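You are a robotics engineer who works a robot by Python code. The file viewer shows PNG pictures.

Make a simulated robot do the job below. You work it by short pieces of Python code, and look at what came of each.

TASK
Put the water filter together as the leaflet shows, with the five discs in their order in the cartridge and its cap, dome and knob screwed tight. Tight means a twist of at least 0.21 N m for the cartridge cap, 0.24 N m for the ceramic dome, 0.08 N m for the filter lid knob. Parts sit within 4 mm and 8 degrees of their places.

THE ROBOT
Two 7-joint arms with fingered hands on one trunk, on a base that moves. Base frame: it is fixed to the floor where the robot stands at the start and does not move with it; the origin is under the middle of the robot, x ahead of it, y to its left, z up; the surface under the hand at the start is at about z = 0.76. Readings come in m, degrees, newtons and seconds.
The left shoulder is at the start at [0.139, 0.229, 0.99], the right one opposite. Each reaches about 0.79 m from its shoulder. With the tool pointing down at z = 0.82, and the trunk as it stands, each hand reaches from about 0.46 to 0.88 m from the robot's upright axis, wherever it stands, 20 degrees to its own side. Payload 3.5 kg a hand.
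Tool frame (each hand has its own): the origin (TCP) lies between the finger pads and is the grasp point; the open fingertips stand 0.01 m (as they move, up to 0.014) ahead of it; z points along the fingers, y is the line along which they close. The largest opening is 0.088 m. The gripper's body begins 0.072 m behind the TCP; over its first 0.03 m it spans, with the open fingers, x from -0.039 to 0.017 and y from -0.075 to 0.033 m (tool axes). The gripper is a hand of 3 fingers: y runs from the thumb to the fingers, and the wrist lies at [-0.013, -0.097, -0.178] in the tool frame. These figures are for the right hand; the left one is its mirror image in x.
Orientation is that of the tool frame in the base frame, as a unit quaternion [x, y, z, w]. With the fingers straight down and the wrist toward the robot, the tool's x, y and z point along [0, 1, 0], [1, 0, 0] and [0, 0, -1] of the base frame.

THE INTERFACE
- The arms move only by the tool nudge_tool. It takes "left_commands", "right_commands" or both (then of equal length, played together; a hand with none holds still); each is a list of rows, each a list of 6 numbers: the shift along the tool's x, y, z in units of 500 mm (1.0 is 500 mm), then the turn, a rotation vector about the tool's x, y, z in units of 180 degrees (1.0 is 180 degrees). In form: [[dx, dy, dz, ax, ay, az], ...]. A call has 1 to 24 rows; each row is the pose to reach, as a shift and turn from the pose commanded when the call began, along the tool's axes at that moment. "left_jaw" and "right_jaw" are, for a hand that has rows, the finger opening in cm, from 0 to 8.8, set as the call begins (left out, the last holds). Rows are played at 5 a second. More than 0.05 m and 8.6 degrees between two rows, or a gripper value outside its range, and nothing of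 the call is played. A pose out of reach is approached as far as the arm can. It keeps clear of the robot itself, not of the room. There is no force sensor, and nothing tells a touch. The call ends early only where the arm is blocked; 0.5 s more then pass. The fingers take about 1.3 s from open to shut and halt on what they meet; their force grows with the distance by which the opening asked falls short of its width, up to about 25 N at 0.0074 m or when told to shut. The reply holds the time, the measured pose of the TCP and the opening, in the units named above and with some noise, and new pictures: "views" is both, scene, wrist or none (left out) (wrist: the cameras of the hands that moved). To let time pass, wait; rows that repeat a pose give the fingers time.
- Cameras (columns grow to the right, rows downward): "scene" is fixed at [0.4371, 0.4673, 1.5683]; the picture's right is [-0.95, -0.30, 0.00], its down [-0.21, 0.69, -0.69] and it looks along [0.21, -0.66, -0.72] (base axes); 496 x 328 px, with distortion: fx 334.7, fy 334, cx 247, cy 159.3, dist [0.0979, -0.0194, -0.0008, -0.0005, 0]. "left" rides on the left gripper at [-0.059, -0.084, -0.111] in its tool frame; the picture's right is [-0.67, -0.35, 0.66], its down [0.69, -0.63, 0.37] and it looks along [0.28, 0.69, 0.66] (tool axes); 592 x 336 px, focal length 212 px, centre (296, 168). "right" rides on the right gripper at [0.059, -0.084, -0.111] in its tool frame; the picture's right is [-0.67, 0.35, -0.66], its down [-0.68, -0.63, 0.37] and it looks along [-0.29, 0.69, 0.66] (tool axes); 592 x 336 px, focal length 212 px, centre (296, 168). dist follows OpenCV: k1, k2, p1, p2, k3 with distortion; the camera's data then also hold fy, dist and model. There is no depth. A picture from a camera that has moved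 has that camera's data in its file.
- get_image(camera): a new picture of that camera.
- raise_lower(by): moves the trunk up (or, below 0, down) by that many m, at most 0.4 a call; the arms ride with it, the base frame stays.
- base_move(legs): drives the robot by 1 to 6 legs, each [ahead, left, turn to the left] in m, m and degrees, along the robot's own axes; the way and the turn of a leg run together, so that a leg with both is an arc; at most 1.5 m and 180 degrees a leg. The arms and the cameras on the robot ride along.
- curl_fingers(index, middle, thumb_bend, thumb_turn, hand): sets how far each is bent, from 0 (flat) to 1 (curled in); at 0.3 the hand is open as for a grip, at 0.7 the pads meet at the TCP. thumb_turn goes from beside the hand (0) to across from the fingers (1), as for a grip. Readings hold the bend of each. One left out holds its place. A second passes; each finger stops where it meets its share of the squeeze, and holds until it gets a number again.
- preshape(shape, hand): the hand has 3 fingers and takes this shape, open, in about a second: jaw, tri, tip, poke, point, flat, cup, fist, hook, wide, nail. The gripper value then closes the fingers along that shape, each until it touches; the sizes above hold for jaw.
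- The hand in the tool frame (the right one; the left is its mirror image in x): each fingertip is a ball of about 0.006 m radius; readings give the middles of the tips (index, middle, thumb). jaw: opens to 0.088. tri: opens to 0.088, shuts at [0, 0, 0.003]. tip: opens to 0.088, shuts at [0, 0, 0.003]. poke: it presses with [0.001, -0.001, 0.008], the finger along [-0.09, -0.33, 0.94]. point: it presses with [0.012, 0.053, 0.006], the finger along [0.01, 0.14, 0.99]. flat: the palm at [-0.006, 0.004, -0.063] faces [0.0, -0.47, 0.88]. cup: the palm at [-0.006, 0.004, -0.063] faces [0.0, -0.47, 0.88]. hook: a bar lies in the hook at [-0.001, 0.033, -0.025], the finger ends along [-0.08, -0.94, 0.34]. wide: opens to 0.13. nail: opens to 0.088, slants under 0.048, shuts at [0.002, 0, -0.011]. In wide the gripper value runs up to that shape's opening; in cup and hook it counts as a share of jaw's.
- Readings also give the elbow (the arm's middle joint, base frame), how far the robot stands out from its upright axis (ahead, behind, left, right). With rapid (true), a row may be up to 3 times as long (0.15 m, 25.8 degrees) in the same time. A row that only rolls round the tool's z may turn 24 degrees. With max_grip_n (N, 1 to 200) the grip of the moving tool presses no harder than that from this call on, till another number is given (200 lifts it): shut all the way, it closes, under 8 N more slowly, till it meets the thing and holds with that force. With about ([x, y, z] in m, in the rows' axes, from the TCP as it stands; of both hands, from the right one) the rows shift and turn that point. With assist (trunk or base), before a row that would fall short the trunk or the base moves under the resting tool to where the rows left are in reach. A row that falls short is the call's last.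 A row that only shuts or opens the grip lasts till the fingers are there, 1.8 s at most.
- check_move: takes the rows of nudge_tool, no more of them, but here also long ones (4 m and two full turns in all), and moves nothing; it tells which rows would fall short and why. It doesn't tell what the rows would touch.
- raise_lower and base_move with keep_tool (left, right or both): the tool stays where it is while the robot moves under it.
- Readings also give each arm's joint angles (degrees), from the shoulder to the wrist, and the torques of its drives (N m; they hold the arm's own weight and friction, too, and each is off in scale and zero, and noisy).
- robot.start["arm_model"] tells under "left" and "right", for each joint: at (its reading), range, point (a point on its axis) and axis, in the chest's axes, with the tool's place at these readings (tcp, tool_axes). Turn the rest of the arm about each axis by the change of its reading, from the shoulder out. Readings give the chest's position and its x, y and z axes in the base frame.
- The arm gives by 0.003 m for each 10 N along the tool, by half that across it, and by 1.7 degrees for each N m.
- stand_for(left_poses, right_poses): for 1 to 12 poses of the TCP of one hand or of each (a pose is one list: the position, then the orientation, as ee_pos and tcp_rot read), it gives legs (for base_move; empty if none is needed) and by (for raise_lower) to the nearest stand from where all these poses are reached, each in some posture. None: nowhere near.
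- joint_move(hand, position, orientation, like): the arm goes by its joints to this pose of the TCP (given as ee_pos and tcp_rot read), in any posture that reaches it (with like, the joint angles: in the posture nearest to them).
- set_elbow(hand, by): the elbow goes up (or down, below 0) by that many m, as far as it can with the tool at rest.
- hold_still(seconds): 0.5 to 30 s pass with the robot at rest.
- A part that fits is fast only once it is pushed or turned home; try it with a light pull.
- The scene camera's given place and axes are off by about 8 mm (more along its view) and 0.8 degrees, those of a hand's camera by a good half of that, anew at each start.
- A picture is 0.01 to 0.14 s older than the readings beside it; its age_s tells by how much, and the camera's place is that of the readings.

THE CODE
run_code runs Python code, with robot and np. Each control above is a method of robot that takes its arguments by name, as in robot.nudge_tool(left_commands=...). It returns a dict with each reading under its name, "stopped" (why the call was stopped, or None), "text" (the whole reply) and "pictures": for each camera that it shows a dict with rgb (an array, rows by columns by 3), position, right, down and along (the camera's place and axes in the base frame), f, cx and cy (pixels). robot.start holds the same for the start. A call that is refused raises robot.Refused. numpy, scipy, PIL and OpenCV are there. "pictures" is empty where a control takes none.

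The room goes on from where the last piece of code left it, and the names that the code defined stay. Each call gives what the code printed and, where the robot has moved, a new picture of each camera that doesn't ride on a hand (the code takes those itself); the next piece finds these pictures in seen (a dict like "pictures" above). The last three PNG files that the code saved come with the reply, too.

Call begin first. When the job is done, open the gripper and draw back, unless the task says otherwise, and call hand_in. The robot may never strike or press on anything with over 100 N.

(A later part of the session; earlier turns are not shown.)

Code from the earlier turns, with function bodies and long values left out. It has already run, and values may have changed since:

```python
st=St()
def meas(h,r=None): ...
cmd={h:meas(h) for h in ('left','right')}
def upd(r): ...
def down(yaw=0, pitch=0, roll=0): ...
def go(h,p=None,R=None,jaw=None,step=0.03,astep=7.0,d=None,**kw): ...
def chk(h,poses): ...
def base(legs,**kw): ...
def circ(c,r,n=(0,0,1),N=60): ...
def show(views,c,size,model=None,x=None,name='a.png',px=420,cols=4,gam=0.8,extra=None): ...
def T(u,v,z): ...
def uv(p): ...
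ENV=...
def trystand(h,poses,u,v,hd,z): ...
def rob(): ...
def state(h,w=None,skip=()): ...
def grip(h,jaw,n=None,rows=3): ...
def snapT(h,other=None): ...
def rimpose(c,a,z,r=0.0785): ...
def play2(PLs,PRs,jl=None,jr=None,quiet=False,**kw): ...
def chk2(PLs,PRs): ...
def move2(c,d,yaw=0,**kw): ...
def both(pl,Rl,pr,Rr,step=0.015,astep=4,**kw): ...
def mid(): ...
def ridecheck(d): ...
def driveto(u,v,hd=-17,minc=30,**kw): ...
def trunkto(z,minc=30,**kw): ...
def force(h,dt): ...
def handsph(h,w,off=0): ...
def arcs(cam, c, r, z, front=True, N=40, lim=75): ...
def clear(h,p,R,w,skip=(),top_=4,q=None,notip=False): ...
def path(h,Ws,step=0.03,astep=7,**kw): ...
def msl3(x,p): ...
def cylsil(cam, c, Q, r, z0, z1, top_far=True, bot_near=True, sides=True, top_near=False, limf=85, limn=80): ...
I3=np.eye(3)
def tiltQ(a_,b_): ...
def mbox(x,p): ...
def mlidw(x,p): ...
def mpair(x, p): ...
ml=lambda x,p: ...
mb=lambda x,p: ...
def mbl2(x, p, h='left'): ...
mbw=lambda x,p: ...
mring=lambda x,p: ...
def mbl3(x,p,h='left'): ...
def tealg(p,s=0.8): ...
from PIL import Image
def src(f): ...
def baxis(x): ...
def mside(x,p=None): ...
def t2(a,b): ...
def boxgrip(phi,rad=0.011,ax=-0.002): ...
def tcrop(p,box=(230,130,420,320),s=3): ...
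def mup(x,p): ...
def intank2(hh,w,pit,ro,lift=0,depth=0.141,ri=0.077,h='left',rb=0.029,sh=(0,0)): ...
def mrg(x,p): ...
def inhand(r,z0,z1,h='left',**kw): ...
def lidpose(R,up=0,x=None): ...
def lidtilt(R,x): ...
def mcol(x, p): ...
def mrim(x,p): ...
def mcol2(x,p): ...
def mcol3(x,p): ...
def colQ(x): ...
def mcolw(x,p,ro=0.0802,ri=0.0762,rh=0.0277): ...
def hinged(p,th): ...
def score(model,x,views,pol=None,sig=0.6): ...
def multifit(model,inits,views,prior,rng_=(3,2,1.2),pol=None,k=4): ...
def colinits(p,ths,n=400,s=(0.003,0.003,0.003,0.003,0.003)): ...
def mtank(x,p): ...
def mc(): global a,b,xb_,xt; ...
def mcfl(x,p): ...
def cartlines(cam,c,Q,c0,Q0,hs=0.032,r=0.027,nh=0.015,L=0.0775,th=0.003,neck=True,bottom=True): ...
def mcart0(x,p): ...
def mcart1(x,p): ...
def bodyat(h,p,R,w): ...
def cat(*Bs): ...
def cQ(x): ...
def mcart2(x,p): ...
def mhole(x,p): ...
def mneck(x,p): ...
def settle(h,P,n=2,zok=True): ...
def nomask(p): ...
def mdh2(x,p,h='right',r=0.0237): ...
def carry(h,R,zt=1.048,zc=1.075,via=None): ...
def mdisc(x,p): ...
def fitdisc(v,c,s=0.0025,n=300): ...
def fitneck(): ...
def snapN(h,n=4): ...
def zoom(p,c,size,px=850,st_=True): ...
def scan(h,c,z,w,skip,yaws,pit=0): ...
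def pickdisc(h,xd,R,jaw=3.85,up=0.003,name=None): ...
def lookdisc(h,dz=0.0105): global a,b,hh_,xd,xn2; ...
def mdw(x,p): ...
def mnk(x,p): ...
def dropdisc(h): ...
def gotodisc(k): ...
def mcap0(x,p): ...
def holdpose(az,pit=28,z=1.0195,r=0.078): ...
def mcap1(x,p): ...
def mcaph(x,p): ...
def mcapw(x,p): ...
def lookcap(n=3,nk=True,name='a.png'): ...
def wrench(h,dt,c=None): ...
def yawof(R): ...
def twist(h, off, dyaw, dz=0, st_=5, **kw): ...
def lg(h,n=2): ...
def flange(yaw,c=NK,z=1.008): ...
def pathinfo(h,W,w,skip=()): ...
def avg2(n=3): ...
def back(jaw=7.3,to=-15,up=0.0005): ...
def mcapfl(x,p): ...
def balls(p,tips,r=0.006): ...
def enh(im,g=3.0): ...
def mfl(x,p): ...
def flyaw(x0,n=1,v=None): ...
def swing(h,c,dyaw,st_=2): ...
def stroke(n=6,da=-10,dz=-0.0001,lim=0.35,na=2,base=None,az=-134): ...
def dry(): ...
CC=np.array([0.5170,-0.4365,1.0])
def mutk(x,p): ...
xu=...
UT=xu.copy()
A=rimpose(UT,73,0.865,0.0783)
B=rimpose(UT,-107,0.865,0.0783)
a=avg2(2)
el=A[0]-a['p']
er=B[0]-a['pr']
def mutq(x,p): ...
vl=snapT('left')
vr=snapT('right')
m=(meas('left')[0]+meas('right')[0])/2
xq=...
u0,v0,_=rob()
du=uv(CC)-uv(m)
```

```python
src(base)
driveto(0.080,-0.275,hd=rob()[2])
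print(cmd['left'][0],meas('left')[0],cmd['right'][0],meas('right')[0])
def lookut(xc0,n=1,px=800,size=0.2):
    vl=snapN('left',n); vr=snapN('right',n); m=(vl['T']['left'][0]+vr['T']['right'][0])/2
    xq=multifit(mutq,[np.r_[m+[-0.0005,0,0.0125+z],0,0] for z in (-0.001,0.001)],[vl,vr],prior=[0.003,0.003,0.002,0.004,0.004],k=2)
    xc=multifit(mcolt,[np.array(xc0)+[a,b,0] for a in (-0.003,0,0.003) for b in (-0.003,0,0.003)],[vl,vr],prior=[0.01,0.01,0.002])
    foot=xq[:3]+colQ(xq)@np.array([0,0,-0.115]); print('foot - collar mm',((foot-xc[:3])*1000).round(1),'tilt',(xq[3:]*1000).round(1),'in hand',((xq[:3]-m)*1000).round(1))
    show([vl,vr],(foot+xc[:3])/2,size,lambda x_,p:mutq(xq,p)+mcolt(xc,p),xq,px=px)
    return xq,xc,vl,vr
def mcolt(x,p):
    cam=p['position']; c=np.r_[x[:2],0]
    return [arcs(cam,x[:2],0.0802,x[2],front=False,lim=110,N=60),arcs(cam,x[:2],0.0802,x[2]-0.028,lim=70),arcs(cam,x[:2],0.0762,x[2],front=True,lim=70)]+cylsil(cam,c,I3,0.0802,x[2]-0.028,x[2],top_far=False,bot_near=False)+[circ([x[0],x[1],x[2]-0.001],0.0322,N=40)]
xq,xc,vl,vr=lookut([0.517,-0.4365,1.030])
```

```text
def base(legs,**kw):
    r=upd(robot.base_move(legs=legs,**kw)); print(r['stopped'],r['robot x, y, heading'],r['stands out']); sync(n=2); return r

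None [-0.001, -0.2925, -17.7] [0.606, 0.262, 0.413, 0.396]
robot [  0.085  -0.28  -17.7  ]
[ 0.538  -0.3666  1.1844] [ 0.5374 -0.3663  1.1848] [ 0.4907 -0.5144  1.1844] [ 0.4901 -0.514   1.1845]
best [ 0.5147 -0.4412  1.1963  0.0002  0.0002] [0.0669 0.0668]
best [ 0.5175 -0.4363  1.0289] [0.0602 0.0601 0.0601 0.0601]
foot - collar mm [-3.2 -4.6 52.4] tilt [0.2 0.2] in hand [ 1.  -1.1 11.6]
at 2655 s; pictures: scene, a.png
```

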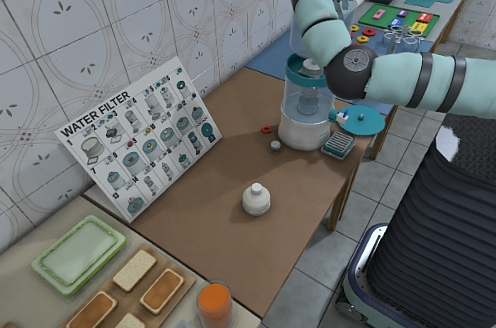

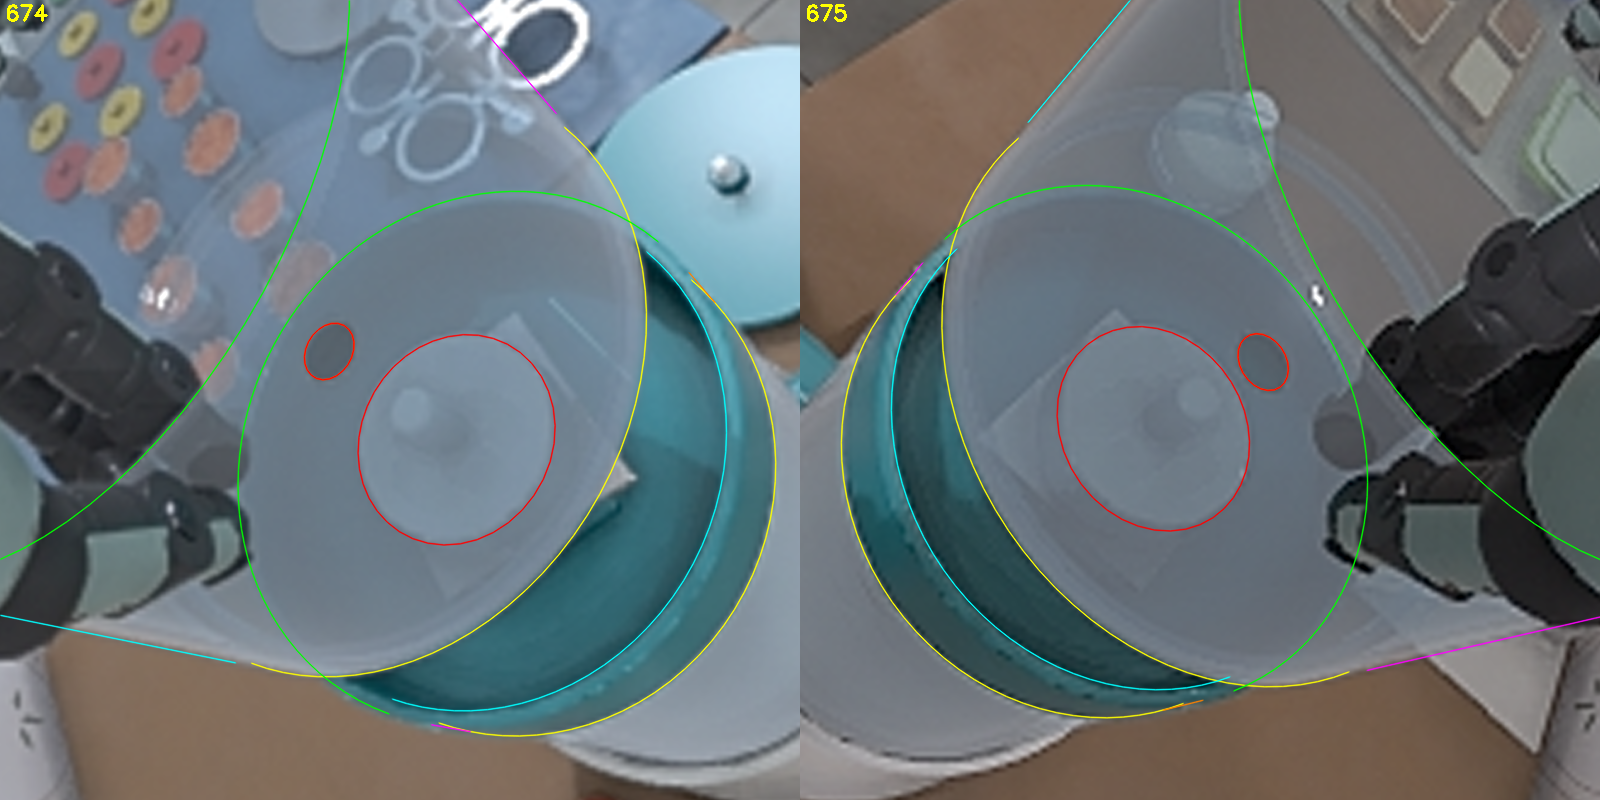

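```python
move2(mid(),[0.0032,0.0046,-0.032],step=0.008)
xq,xc,vl,vr=lookut(xc,px=600)
c=np.r_[xc[:2],1.05]
def enh2(im,g=2.5):
    a=im.astype(float); m=a.mean((0,1)); return np.clip(128+(a-m)*g,0,255).astype(np.uint8)
Image.fromarray(np.hstack([enh2(show([q],c,0.05,name=None,px=600)) for q in (vl,vr)])).save('b.png'); print(st.r['left_fingertips'],st.r['right_fingertips'])
```

```text
left p [ 0.5424 -0.3617  1.1533] err mm [1.2 0.3 0.9] deg 0.0 w 0.0 q [77.6, 39.5, -36.3, 72.2, 133.5, -109.9, -6.9] t 2656.8
right p [ 0.4944 -0.5096  1.1507] err mm [ 0.5  0.2 -1.6] deg 0.1 w 0.0 q [81.4, 36.0, -41.4, 69.6, 132.5, -105.1, -8.7] t 2656.8
best [ 0.5191 -0.4374  1.1633  0.0004  0.0008] [0.0553 0.0558]
best [ 0.5179 -0.4363  1.0286] [0.0586 0.0583 0.0586 0.0587]
foot - collar mm [-0.4 -0.3 19.7] tilt [0.4 0.8] in hand [ 0.9 -1.8 11.2]
[[-0.0069, 0.0042, 0.0025], [0.008, 0.0052, 0.0042], [-0.0008, -0.0057, 0.0031]] [[0.0082, 0.0041, 0.0038], [-0.0084, 0.0041, 0.0037], [-0.0001, -0.0071, 0.0021]]
at 2658 s; pictures: scene, a.png, b.png
```

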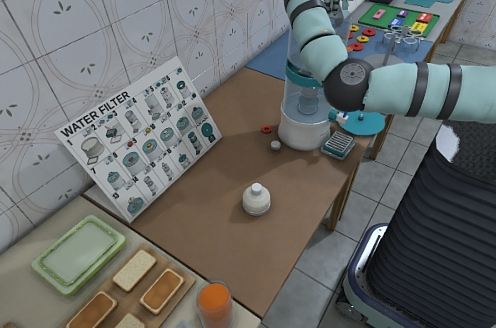

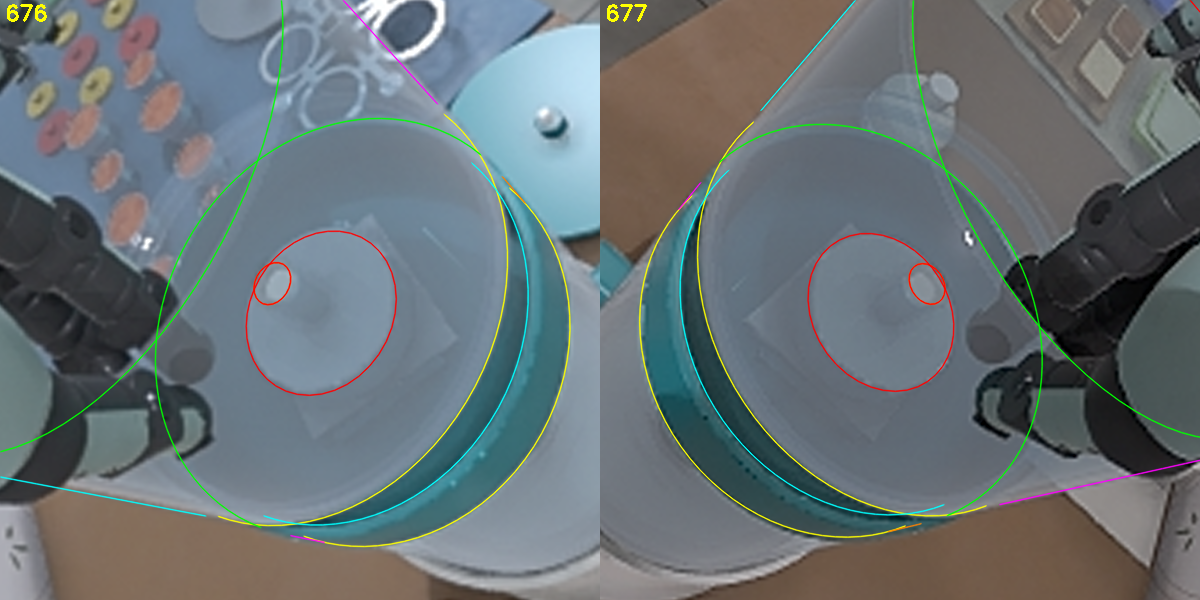

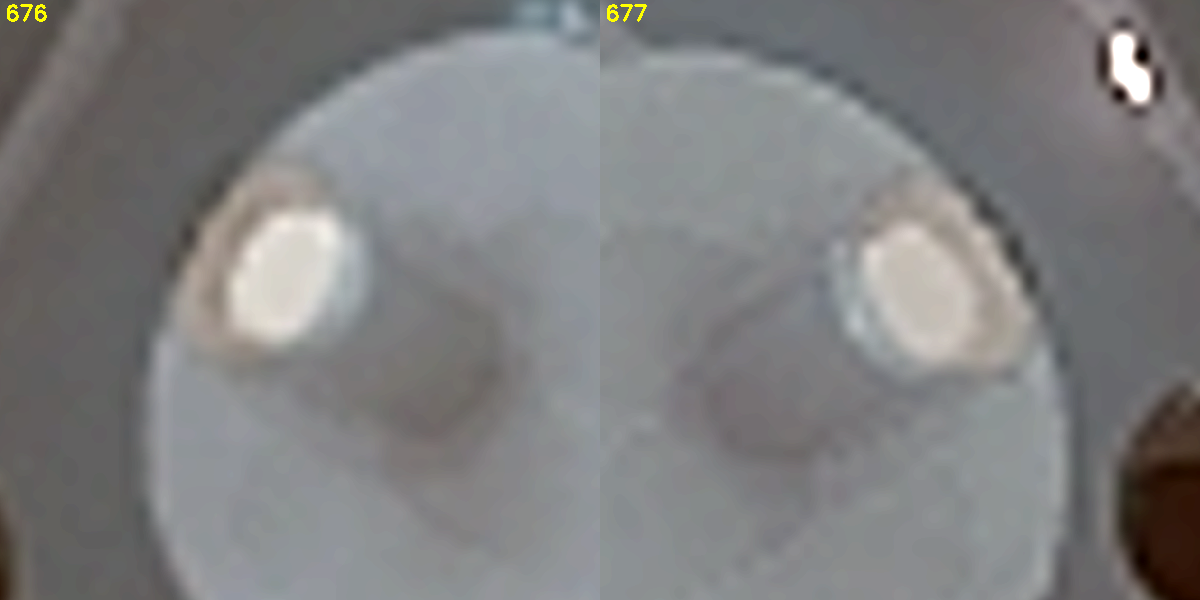

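```python
def probe2(d,n,thr=3.0,na=1):
    a0=avg2(2); u=np.array(d)/np.linalg.norm(d)
    for i in range(n):
        play2([(cmd['left'][0]+d,cmd['left'][1])],[(cmd['right'][0]+d,cmd['right'][1])],quiet=True); a=avg2(na)
        Fl=force('left',a['tl']-a0['tl']); Fr=force('right',a['tr']-a0['tr'])
        print('  z %.4f %.4f'%(a['p'][2],a['pr'][2]),'Fl',Fl.round(1),'Fr',Fr.round(1))
        if (Fl+Fr)@u>thr: return True
    return False
both(cmd['left'][0]+[0,0,-0.0012],cmd['left'][1],cmd['right'][0]+[0,0,0.0005],cmd['right'][1],quiet=True)
print(probe2(np.array([0,0,-0.0025]),7,thr=3.5))
xq,xc,vl,vr=lookut(xc,px=700)
```

```text
z 1.1502 1.1498 Fl [0.8 0.1 0.3] Fr [ 0.1 -0.2 -0. ]
  z 1.1468 1.1474 Fl [ 0.2 -0.6  0.2] Fr [0.  0.1 0.3]
  z 1.1439 1.1447 Fl [ 0.2 -1.   0.4] Fr [0.2 0.8 0.3]
  z 1.1415 1.1431 Fl [-0.4 -2.6 -0.7] Fr [0.7 1.4 0.2]
  z 1.1405 1.1406 Fl [-0.2 -1.3  0.2] Fr [0.2 0.8 0.2]
  z 1.1356 1.1372 Fl [-0.  -1.8  0.2] Fr [0.3 1.1 0.1]
  z 1.1346 1.1364 Fl [-0.6 -4.5 -0.6] Fr [0.6 2.4 0.3]
False
best [ 0.5168 -0.4368  1.148  -0.0008  0.0005] [0.0444 0.0444]
best [ 0.5177 -0.4369  1.0312] [0.057  0.0569 0.058  0.0526]
foot - collar mm [-1.8 -1.5  1.9] tilt [-0.8  0.5] in hand [-0.  -0.9 12.5]
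at 2668 s; pictures: scene, a.png
```

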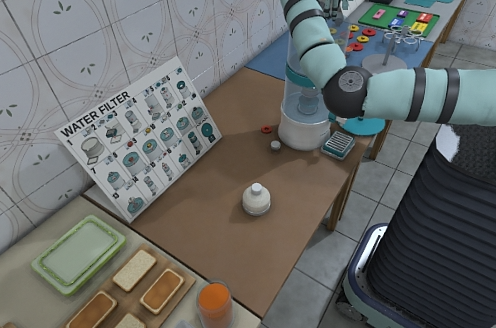

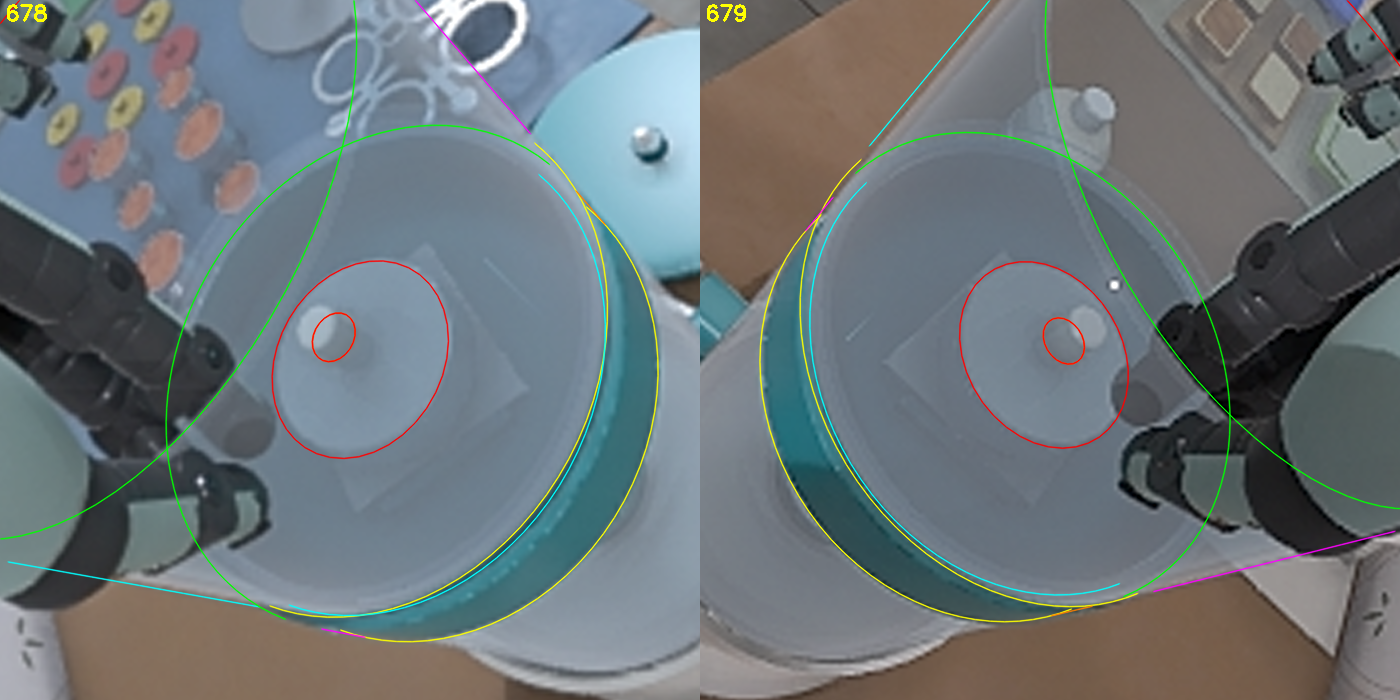

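```python
both(cmd['left'][0]+[0.0012,0.0018,0],cmd['left'][1],cmd['right'][0]+[0.0008,0.0006,0],cmd['right'][1],quiet=True)
print(probe2(np.array([0,0,-0.0017]),9,thr=4))
xq,xc,vl,vr=lookut(xc,px=700); print(st.r['left_fingertips'],st.r['right_fingertips'])
```

```text
z 1.1332 1.1332 Fl [ 0.2 -0.4  0.5] Fr [-0.1  0.5 -0.1]
  z 1.1307 1.1321 Fl [-0.3  1.2 -0.5] Fr [-0.8 -0.  -1.2]
  z 1.1290 1.1308 Fl [-0.5 -1.4  0.2] Fr [ 0.3  1.2 -0. ]
  z 1.1279 1.1288 Fl [ 0.1 -0.7 -0.7] Fr [-0.1  0.5 -0.3]
  z 1.1279 1.1270 Fl [-1.1 -1.3 -3.3] Fr [ 1.1  3.  -1. ]
True
best [ 0.5188 -0.4344  1.1399 -0.0003  0.0003] [0.0524 0.0524]
best [ 0.5175 -0.4353  1.031 ] [0.0522 0.0522 0.0527 0.0521]
foot - collar mm [ 0.8  0.2 -6.1] tilt [-0.3  0.3] in hand [ 1.   0.3 12.5]
[[-0.0076, 0.0037, 0.0033], [0.0083, 0.0047, 0.003], [0.0006, -0.0058, 0.0028]] [[0.0082, 0.0041, 0.0038], [-0.0078, 0.0044, 0.0038], [0.0004, -0.0073, 0.002]]
at 2676 s; pictures: scene, a.png
```

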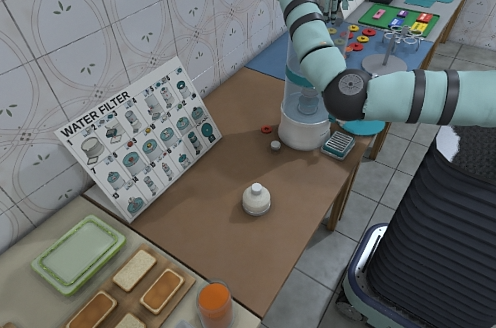

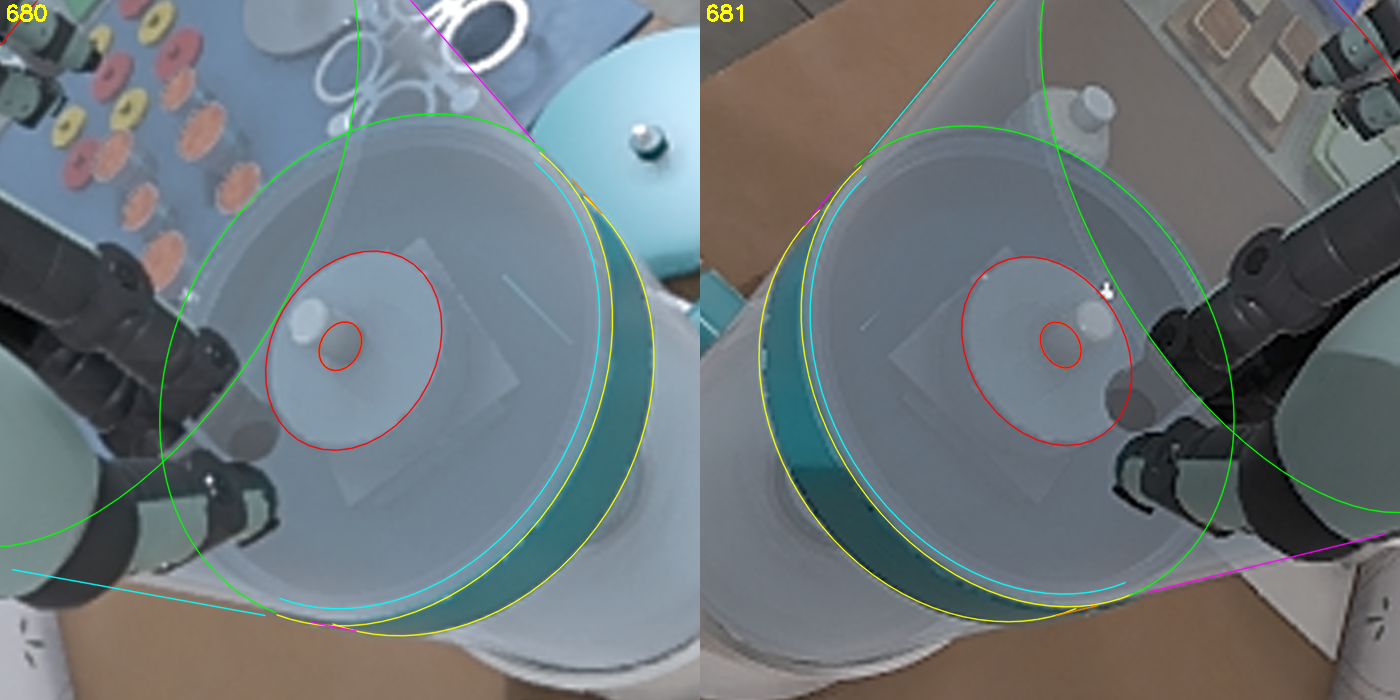

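```python
print(probe2(np.array([0,0,-0.001]),3,thr=7))
move2(mid(),[0,0,0.002],step=0.004)
play2([cmd['left']]*4,[cmd['right']]*4,2.4,2.4,max_grip_n=200)
move2(mid(),[0,0,0.04],step=0.01)
vl=snapN('left',3); vr=snapN('right',3)
xq=multifit(mutq,[np.r_[xc[:2],1.139+z,0,0] for z in (-0.002,0,0.002)],[vl,vr],prior=[0.005,0.005,0.005,0.004,0.004],k=3)
xc=multifit(mcolt,[np.array(xc)+[a,b,0] for a in (-0.002,0,0.002) for b in (-0.002,0,0.002)],[vl,vr],prior=[0.01,0.01,0.003])
show([vl,vr],np.r_[xc[:2],1.07],0.22,lambda x_,p:mutq(xq,p)+mcolt(xc,p),xq,px=800)
```

```text
z 1.1278 1.1263 Fl [ 0.8  1.4 -0.2] Fr [-0.5 -1.6 -2.1]
  z 1.1276 1.1261 Fl [ 2.   2.5 -2.2] Fr [-0.9 -2.1 -4. ]
  z 1.1261 1.1258 Fl [ 2.4  2.4 -3.8] Fr [-1.9 -1.  -5.8]
True
left p [ 0.5395 -0.3619  1.1265] err mm [-2.9 -1.7  2.3] deg 0.2 w 0.0 q [74.2, 39.1, -36.1, 73.5, 130.8, -107.7, -9.2] t 2681.6
right p [ 0.4955 -0.5097  1.1262] err mm [ 0.8 -0.5  0.3] deg 0.0 w 0.0 q [78.5, 35.2, -41.4, 70.4, 129.7, -103.0, -10.7] t 2681.6
left p [ 0.5411 -0.3603  1.1257] err mm [-1.3 -0.1  1.5] deg 0.2 w 0.0225 q [74.0, 39.2, -36.1, 74.0, 130.6, -107.5, -9.0] t 2683.7
right p [ 0.4946 -0.509   1.1259] err mm [-0.1  0.2  0. ] deg 0.2 w 0.024 q [78.4, 35.3, -41.5, 70.7, 129.6, -103.0, -10.6] t 2683.7
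left p [ 0.5415 -0.3605  1.165 ] err mm [-0.9 -0.3  0.8] deg 0.2 w 0.0225 q [79.2, 40.1, -36.8, 71.4, 135.1, -110.7, -6.4] t 2685.5
right p [ 0.494  -0.5094  1.1651] err mm [-0.7 -0.2 -0.8] deg 0.2 w 0.024 q [83.2, 36.0, -41.6, 68.5, 134.0, -106.4, -7.9] t 2685.5
best [ 0.5174 -0.4354  1.1393  0.      0.0002] [0.0556 0.0557 0.0556]
best [ 0.5167 -0.4356  1.0298] [0.0547 0.0547 0.0547 0.0547]
at 2689 s; pictures: scene, a.png
```

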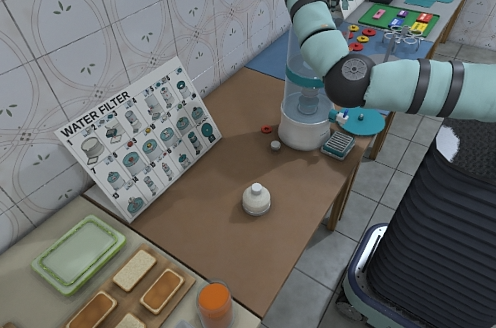

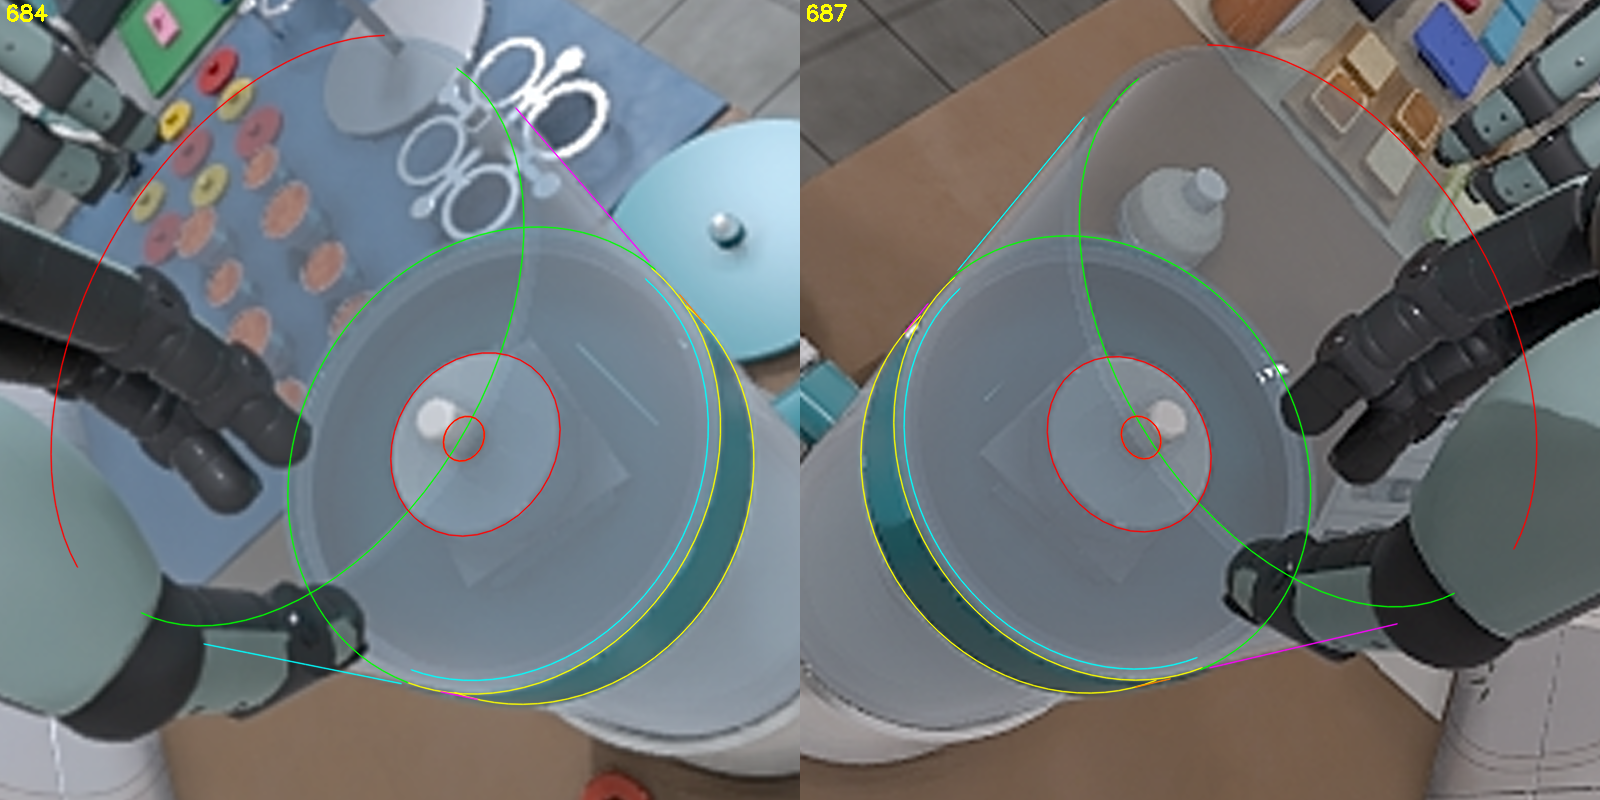

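```python
CC=np.array([0.5170,-0.4355,1.0])
ENV['lower']=('tube',CC[:2].copy(),0.0785,0.861,1.1393); ENV['cfloor']=('cyl',CC[:2].copy(),0.078,1.0,1.034); ENV.pop('neck'); ENV['stem']=('cyl',CC[:2].copy(),0.0065,1.0,1.051)
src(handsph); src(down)
for z in (1.045,1.058):
    for pit in (0,-8,-15,-22):
        print(z,pit,[ (ro,clear('left',np.r_[CC[:2],z],down(-60,pit,ro),0.03,skip=('stem','cfloor'),top_=1)[0]) for ro in (-8,0,8)])
WA=np.array([0.6459,-0.4123,0.766])
for hh,yaws in (('left',(-40,-60,-80,-100,-120)),('right',(40,60,80,100,120))):
    for yaw in yaws:
        print(hh,yaw,clear(hh,np.r_[WA[:2],0.771],down(yaw,-10),0.04,skip=('table',),top_=2))
```

```text
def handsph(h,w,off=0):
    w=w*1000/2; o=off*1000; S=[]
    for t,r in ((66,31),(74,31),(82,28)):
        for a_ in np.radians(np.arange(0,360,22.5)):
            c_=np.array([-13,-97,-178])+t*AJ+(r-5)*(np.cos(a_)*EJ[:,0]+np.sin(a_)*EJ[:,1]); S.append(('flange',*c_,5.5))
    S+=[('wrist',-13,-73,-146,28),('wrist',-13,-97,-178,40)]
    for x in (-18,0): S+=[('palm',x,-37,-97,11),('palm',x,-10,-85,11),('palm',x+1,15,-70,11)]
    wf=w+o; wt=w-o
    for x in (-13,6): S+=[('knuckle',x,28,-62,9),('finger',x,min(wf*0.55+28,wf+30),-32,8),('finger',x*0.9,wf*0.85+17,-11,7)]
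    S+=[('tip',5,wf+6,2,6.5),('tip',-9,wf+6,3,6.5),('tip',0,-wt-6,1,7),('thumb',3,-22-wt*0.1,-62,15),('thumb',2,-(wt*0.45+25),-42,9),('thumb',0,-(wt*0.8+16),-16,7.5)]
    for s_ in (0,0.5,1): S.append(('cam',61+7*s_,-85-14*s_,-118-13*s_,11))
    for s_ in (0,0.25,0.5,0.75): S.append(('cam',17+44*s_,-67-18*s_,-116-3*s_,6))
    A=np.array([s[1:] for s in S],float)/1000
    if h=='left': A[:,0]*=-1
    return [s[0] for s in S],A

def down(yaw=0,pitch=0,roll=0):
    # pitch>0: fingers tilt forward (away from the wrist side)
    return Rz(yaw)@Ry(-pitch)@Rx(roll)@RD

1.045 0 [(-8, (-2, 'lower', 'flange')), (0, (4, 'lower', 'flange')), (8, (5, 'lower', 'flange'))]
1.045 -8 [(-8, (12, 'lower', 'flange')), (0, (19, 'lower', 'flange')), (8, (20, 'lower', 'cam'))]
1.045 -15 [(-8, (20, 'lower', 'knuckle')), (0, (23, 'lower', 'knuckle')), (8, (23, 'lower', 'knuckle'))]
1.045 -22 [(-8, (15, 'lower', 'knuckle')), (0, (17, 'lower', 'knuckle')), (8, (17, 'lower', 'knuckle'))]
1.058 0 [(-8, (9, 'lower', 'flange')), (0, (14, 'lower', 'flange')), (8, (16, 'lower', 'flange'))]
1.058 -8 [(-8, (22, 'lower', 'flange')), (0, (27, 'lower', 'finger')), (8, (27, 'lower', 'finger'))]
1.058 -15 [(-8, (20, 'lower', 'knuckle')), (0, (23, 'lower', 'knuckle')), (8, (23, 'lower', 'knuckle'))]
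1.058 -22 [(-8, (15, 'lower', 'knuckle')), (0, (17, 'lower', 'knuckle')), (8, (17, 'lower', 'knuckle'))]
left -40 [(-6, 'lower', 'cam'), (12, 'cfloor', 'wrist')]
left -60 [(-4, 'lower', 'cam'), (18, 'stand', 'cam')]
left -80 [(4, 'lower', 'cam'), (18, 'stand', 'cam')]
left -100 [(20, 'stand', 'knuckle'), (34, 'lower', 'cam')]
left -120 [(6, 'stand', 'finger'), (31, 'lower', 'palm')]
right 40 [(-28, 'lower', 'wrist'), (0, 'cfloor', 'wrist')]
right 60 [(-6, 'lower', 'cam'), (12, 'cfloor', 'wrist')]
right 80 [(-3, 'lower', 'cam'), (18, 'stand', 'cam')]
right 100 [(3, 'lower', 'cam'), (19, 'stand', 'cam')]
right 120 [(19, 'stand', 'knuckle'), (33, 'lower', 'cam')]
at 2689 s; pictures: none, as the robot has not moved
```

```python
for (u,v,z) in ((0.125,-0.28,1.10),(0.125,-0.28,1.16),(0.125,-0.35,1.10),(0.125,-0.35,1.16),(0.125,-0.42,1.12)):
    trystand('left',[(np.r_[WA[:2],zz],down(-103,-4)) for zz in (0.771,0.85)],u,v,-17,z)
for yaw in (-90,-95,-100,-105,-110):
    print(yaw,[clear('left',np.r_[WA[:2],0.771],down(yaw,pit),0.042,skip=('table',),top_=2) for pit in (0,-5)])
print(rob(),uv(meas('right')[0]),uv(meas('left')[0]))
```

```text
(0.125, -0.28, -17, 1.1)  | ok  [ 71  26 -45  52 109 -84 -36] (64, 'lower') | ok  [ 76  31 -44  60 114 -91 -25] (67, 'lower')
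(0.125, -0.28, -17, 1.16)  | NO(0.004) [ 76   8 -43   8 112 -77 -66] (33, 'lower') | NO(0.012) [ 85   9 -40   2 115 -89 -60] (27, 'lower')
(0.125, -0.35, -17, 1.1)  | ok  [ 68  34 -43  55 113 -87 -40] (57, 'lower') | ok  [ 72  39 -42  63 119 -94 -29] (63, 'lower')
(0.125, -0.35, -17, 1.16)  | ok  [ 71  17 -41  16 113 -83 -65] (26, 'lower') | ok  [ 69  29 -42  44 115 -90 -43] (49, 'lower')
(0.125, -0.42, -17, 1.12)  | ok  [ 65  36 -41  45 118 -90 -51] (39, 'lower') | ok  [ 68  42 -40  55 123 -97 -39] (47, 'lower')
-90 [[(26, 'stand', 'knuckle'), (37, 'lower', 'cam')], [(26, 'stand', 'knuckle'), (28, 'lower', 'cam')]]
-95 [[(23, 'stand', 'knuckle'), (40, 'lower', 'palm')], [(23, 'stand', 'knuckle'), (36, 'lower', 'cam')]]
-100 [[(21, 'stand', 'knuckle'), (38, 'lower', 'knuckle')], [(20, 'stand', 'knuckle'), (38, 'lower', 'palm')]]
-105 [[(17, 'stand', 'finger'), (37, 'lower', 'knuckle')], [(17, 'stand', 'finger'), (37, 'lower', 'palm')]]
-110 [[(14, 'stand', 'finger'), (35, 'lower', 'knuckle')], [(13, 'stand', 'finger'), (35, 'lower', 'palm')]]
(np.float64(0.0845331817049652), np.float64(-0.2799158823483143), -17.7) [ 0.6215 -0.3428  1.165 ] [ 0.6233 -0.1864  1.165 ]
at 2689 s; pictures: none, as the robot has not moved
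```

```python
WL=[(cmd['left'][0]+[0,0,0.01],cmd['left'][1]),(T(0.60,-0.05,1.175),down(-90))]
pathinfo('left',WL,0.024); print(path('left',WL))
WR=[(cmd['right'][0]+[0,0,0.01],cmd['right'][1]),(T(0.54,-0.50,1.175),down(55))]
pathinfo('right',WR,0.024); print(path('right',WR))
driveto(0.125,-0.28,hd=rob()[2])
print(ridecheck([0,0,-0.13]))
trunkto(1.10); state('left'); state('right'); print(uv(meas('left')[0]),uv(meas('right')[0]))
```

```text
[ 0.542 -0.36   1.174] clear (29, 'lower', 'tip') arm (185, 'lower') gap 72 e 0.0002 [  81.   40.  -37.   69.  136. -112.   -7.]
   [ 0.559 -0.223  1.175] clear (26, 'lower', 'tip') arm (191, 'lower') gap 81 e 0.0002 [  68.   61.  -30.   84.  137. -108.    0.]
left p [ 0.5584 -0.2215  1.1753] err mm [-0.8  1.7  0.3] deg 0.3 w 0.0226 q [68.3, 61.7, -30.8, 85.0, 138.2, -107.0, -0.1] t 2690.2
True
   [ 0.495 -0.509  1.176] clear (31, 'lower', 'tip') arm (188, 'lower') gap 208 e 0.0000 [  84.   36.  -41.   66.  135. -108.   -9.]
   [ 0.37  -0.636  1.175] clear (27, 'lower', 'tip') arm (194, 'lower') gap 216 e 0.0000 [ 65.  69. -31. 100. 139. -99.   4.]
right p [ 0.3688 -0.6358  1.176 ] err mm [-1.4  0.2  1. ] deg 0.4 w 0.024 q [65.3, 69.5, -32.1, 101.4, 138.7, -98.4, 4.9] t 2692.7
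True
None [0.0327, -0.3024, -17.4] [0.555, 0.258, 0.521, 0.548]
robot [  0.119  -0.28  -17.4  ]
[('left', (93, 'lower', 'finger'), (219, 'lower')), ('right', (117, 'lower', 'finger'), (90, 'pole'))]
None [0.0662, -0.3149, 1.098] [[0.9331, -0.2962, -0.2041], [0.3025, 0.9531, 0.0], [0.1945, -0.0618, 0.9789]] [-0.176, 0.279]
left p [ 0.5958 -0.2354  1.051 ] err mm [ 0.1 -0.  -0.1] deg 0.0 w 0.0226 q [74.4, 73.7, -33.2, 96.6, 142.1, -99.4, 0.6] t 2698.3
right p [ 0.4067 -0.6478  1.0493] err mm [ 0.1  0.  -0.2] deg 0.0 w 0.024 q [71.4, 80.9, -32.1, 111.2, 142.2, -91.3, 5.3] t 2698.3
clear [(93, 'lower', 'finger'), (106, 'cfloor', 'finger'), (169, 'stem', 'finger'), (199, 'stand', 'tip')] arm (220, 'orange') elbow [0.403  0.1892 1.113 ] chest z 1.0977
clear [(116, 'lower', 'finger'), (127, 'cfloor', 'finger'), (192, 'stem', 'finger'), (212, 'pole', 'thumb')] arm (99, 'pole') elbow [ 0.3621 -0.7785  1.1204] chest z 1.0977
[ 0.6386 -0.0509  1.051 ] [ 0.5783 -0.5006  1.0493]
at 2698 s; pictures: scene
```

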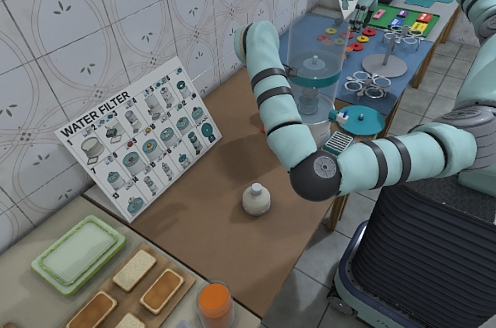

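```python
RW=down(-90,-3)
WL=[(np.r_[0.68,-0.29,0.92],down(-90)),(np.r_[WA[0]+0.004,WA[1]+0.004,0.84],RW),(np.r_[WA[:2],0.81],RW)]
pathinfo('left',WL,0.045)
print(path('left',WL[:2],jaw=4.5)); v1=snapN('left',3)
print(path('left',WL[2:],step=0.015)); v2=snapN('left',3)
show([v1,v2],WA,0.05,px=700)
```

```text
[ 0.68 -0.29  0.92] clear (86, 'lower', 'finger') arm (170, 'domek') gap 362 e 0.0002 [ 71.  52. -37.  73. 124. -93. -17.]
   [ 0.65  -0.408  0.84 ] clear (31, 'stand', 'finger') arm (69, 'lower') gap 312 e 0.0001 [ 73.  35. -45.  67. 107. -82. -13.]
   [ 0.646 -0.412  0.81 ] clear (26, 'stand', 'knuckle') arm (63, 'lower') gap 315 e 0.0001 [ 70.  33. -46.  65. 104. -79. -16.]
left p [ 0.6478 -0.4103  0.8369] err mm [-2.1 -2.  -3.1] deg 0.5 w 0.0439 q [72.3, 35.7, -45.1, 67.9, 107.1, -82.1, -13.3] t 2701.0
True
left p [ 0.6457 -0.4128  0.8073] err mm [-0.2 -0.5 -2.7] deg 0.4 w 0.0439 q [70.0, 33.7, -45.4, 66.0, 104.3, -79.1, -16.2] t 2704.2
True
at 2706 s; pictures: scene, a.png
```

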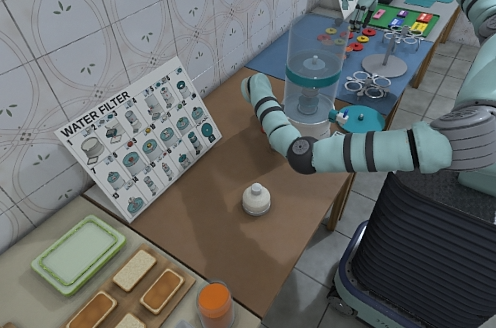

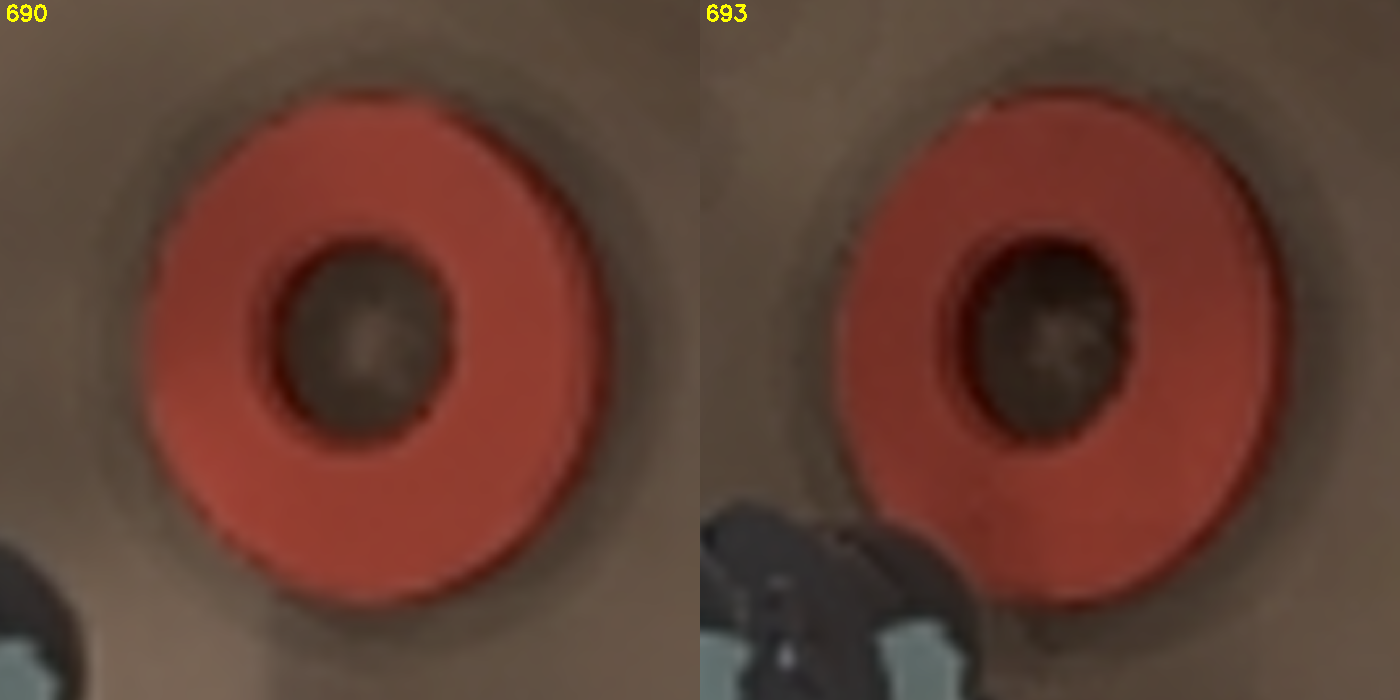

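```python
def mwa(x,p):
    cam=p['position']; zt=0.7615+x[4]
    return [arcs(cam,x[:2],x[2],zt,front=False,lim=85),arcs(cam,x[:2],x[2],0.7615,front=True,lim=70),arcs(cam,x[:2],x[3],zt,front=True,lim=70),arcs(cam,x[:2],x[3],0.7615,front=False,lim=70)]
for vs in ([v1],[v2],[v1,v2]):
    xw=multifit(mwa,[np.array([WA[0],WA[1]+b,0.018,0.0075,t]) for t in (0.003,0.004) for b in (-0.001,0,0.001)],vs,prior=[0.005,0.005,0.003,0.003,0.003],pol=[1,-0.7,-0.3],rng_=(2,1.5,1.2))
show([v1,v2],WA,0.05,mwa,xw,px=700)
```

```text
best [ 0.6457 -0.4138  0.0193  0.0072  0.002 ] [0.08 0.08 0.08 0.08]
best [ 0.6472 -0.4149  0.0197  0.0068  0.0015] [0.0791 0.0791 0.0791 0.079 ]
best [ 0.6459 -0.4138  0.0188  0.0074  0.004 ] [0.0739 0.0739 0.074  0.0735]
at 2706 s; pictures: a.png
```

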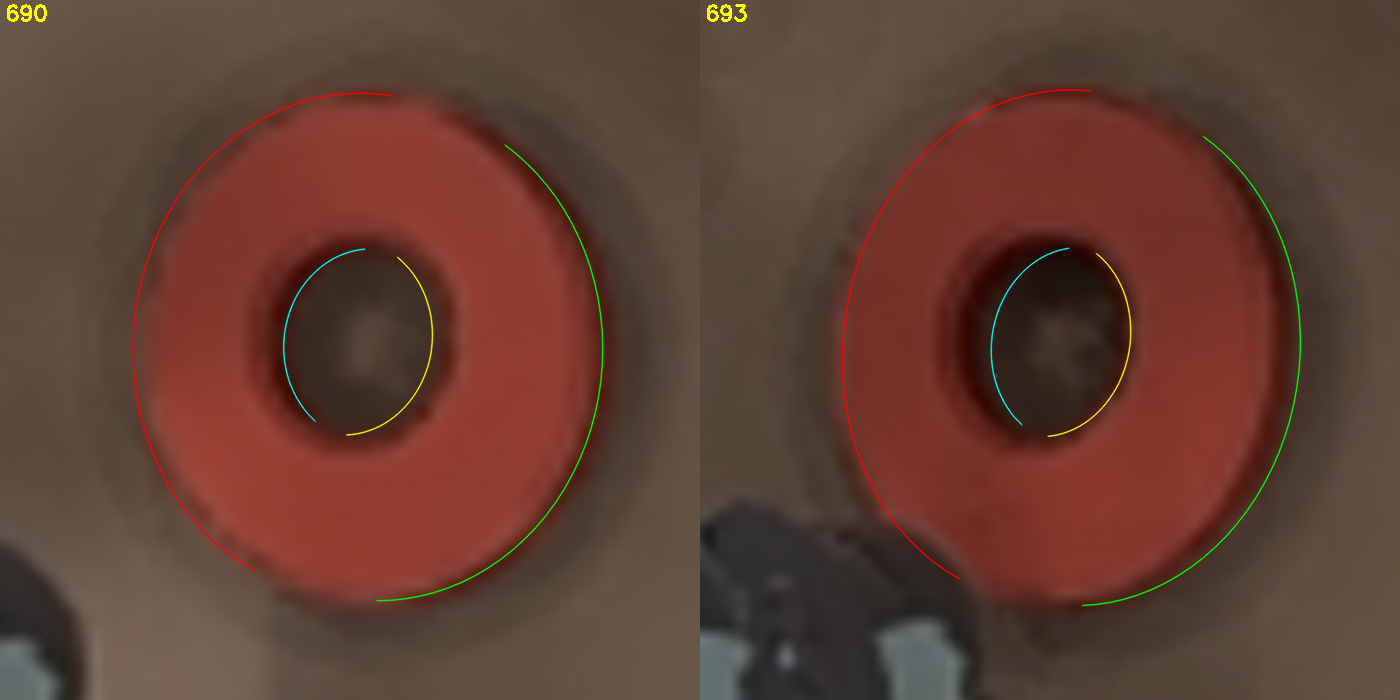

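```python
h='left'
go(h,np.r_[0.6462,-0.4138,0.81],down(-90,0),step=0.01)
r=upd(robot.preshape(shape='nail',hand='left')); print(r['stopped'],r['left_fingertips'],r['left_grip_width'])
for j in (4.8,3.6,4.7):
    grip(h,j)
v=snapN('left',2); show([v],meas(h)[0],0.11,px=900)
```

```text
left p [ 0.646  -0.4152  0.8096] err mm [-0.2 -1.4 -0.4] deg 0.5 w 0.0439 q [68.7, 33.9, -43.8, 66.4, 105.0, -77.5, -18.3] t 2706.4
None [[-0.0004, 0.048, 0.0014], [0.0076, -0.0022, -0.037], [0.0005, -0.0503, 0.0017]] 0.0861
left p [ 0.646  -0.415   0.8095] err mm [-0.2 -1.2 -0.5] deg 0.4 w 0.0481 q [68.7, 33.9, -43.8, 66.5, 105.0, -77.5, -18.3] t 2708.7
   tips [[-0.0004, 0.0292, -0.011], [0.0068, -0.0025, -0.0386], [-0.001, -0.0303, -0.0106]] bend [0.55, 0.93, 0.38, 1.0]
left p [ 0.646  -0.415   0.8095] err mm [-0.2 -1.2 -0.5] deg 0.4 w 0.0369 q [68.7, 33.9, -43.8, 66.5, 105.0, -77.5, -18.3] t 2709.9
   tips [[-0.0003, 0.024, -0.0108], [0.0069, -0.0034, -0.0401], [-0.0008, -0.0239, -0.0118]] bend [0.63, 0.93, 0.42, 1.0]
left p [ 0.646  -0.415   0.8095] err mm [-0.2 -1.2 -0.5] deg 0.4 w 0.0487 q [68.7, 33.9, -43.8, 66.5, 105.0, -77.5, -18.3] t 2711.1
   tips [[0.0, 0.0296, -0.0097], [0.0069, -0.0034, -0.0401], [0.0001, -0.03, -0.011]] bend [0.55, 0.93, 0.38, 1.0]
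at 2712 s; pictures: scene, a.png
```

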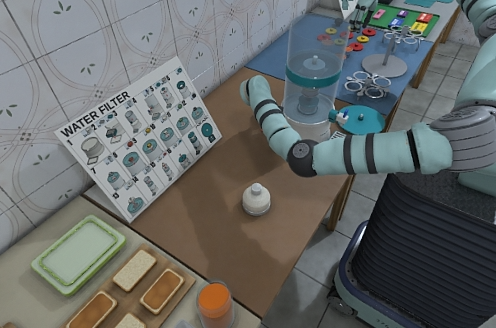

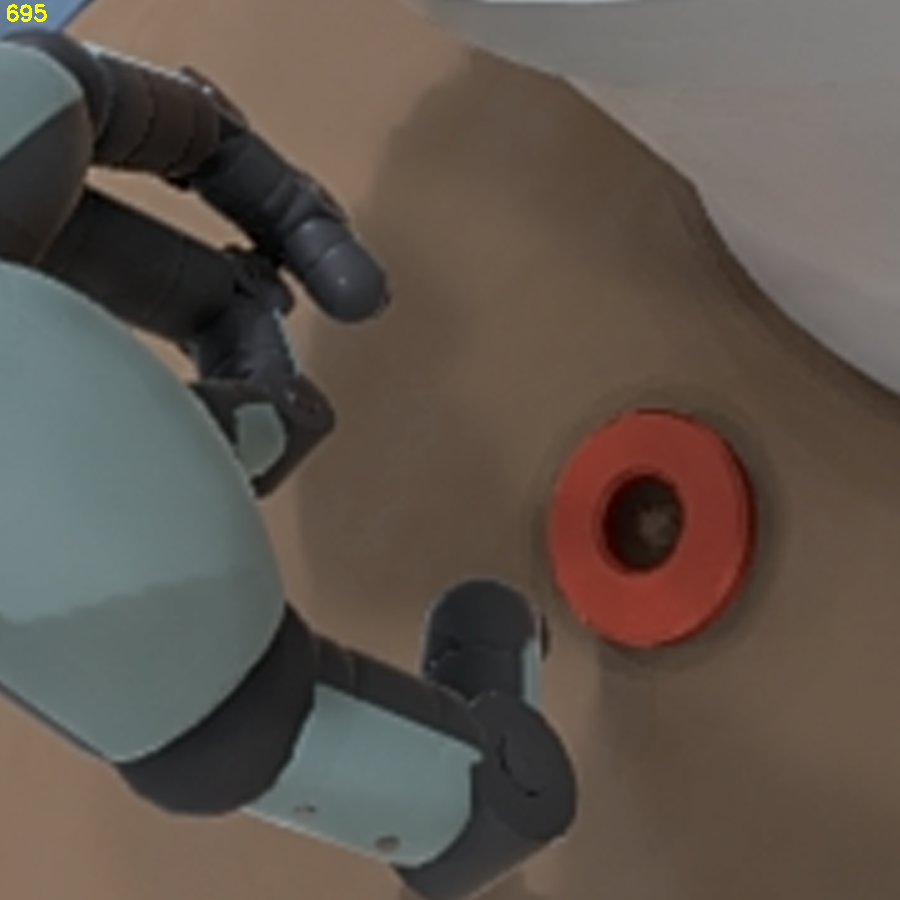

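```python
def mwa2(x,p):
    cam=p['position']; zt=x[2]
    return [arcs(cam,x[:2],0.0190,zt,front=False,lim=85),arcs(cam,x[:2],0.0190,zt-0.003,front=True,lim=70),arcs(cam,x[:2],0.0082,zt,front=True,lim=70),arcs(cam,x[:2],0.0082,zt-0.003,front=False,lim=70)]
def fitwa(v,x0,pz=0.0004):
    return multifit(mwa2,[np.array(x0)+[a,b,0] for a in (-0.0015,0,0.0015) for b in (-0.0015,0,0.0015)],[v],prior=[0.005,0.005,pz],pol=[1,-0.7,-0.3],rng_=(2,1.5,1.2),k=2)
xw=fitwa(v,[0.646,-0.4138,0.7648])
print(clear(h,np.r_[xw[:2],0.756],down(-90),0.05,skip=('table',),top_=2),chk(h,[(np.r_[xw[:2],0.755],down(-90))])[:30])
go(h,np.r_[xw[:2]+[0.0003,0.0012],0.770],step=0.01)
v=snapN('left',3); xw=fitwa(v,xw); P_,R_=v['T']['left']; tips=[P_+R_@t for t in v['tips']['left'][[0,2]]]; print(np.mean(tips,0).round(4),'washer',xw.round(4))
show([v],xw,0.08,lambda x_,p:mwa2(x_,p)+balls(p,tips),xw,px=900)
```

```text
best [ 0.6447 -0.413   0.7641] [0.067  0.0666]
[(24, 'stand', 'knuckle'), (36, 'lower', 'cam')] every row is in reach
left fin
left p [ 0.6452 -0.413   0.768 ] err mm [ 0.2 -1.2 -2. ] deg 0.6 w 0.0487 q [65.6, 31.5, -43.8, 62.9, 102.4, -74.0, -23.6] t 2713.6
best [ 0.6457 -0.4155  0.7637] [0.0691 0.0692]
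[ 0.6453 -0.4126  0.7783] washer [ 0.6457 -0.4155  0.7637]
at 2715 s; pictures: scene, a.png
```

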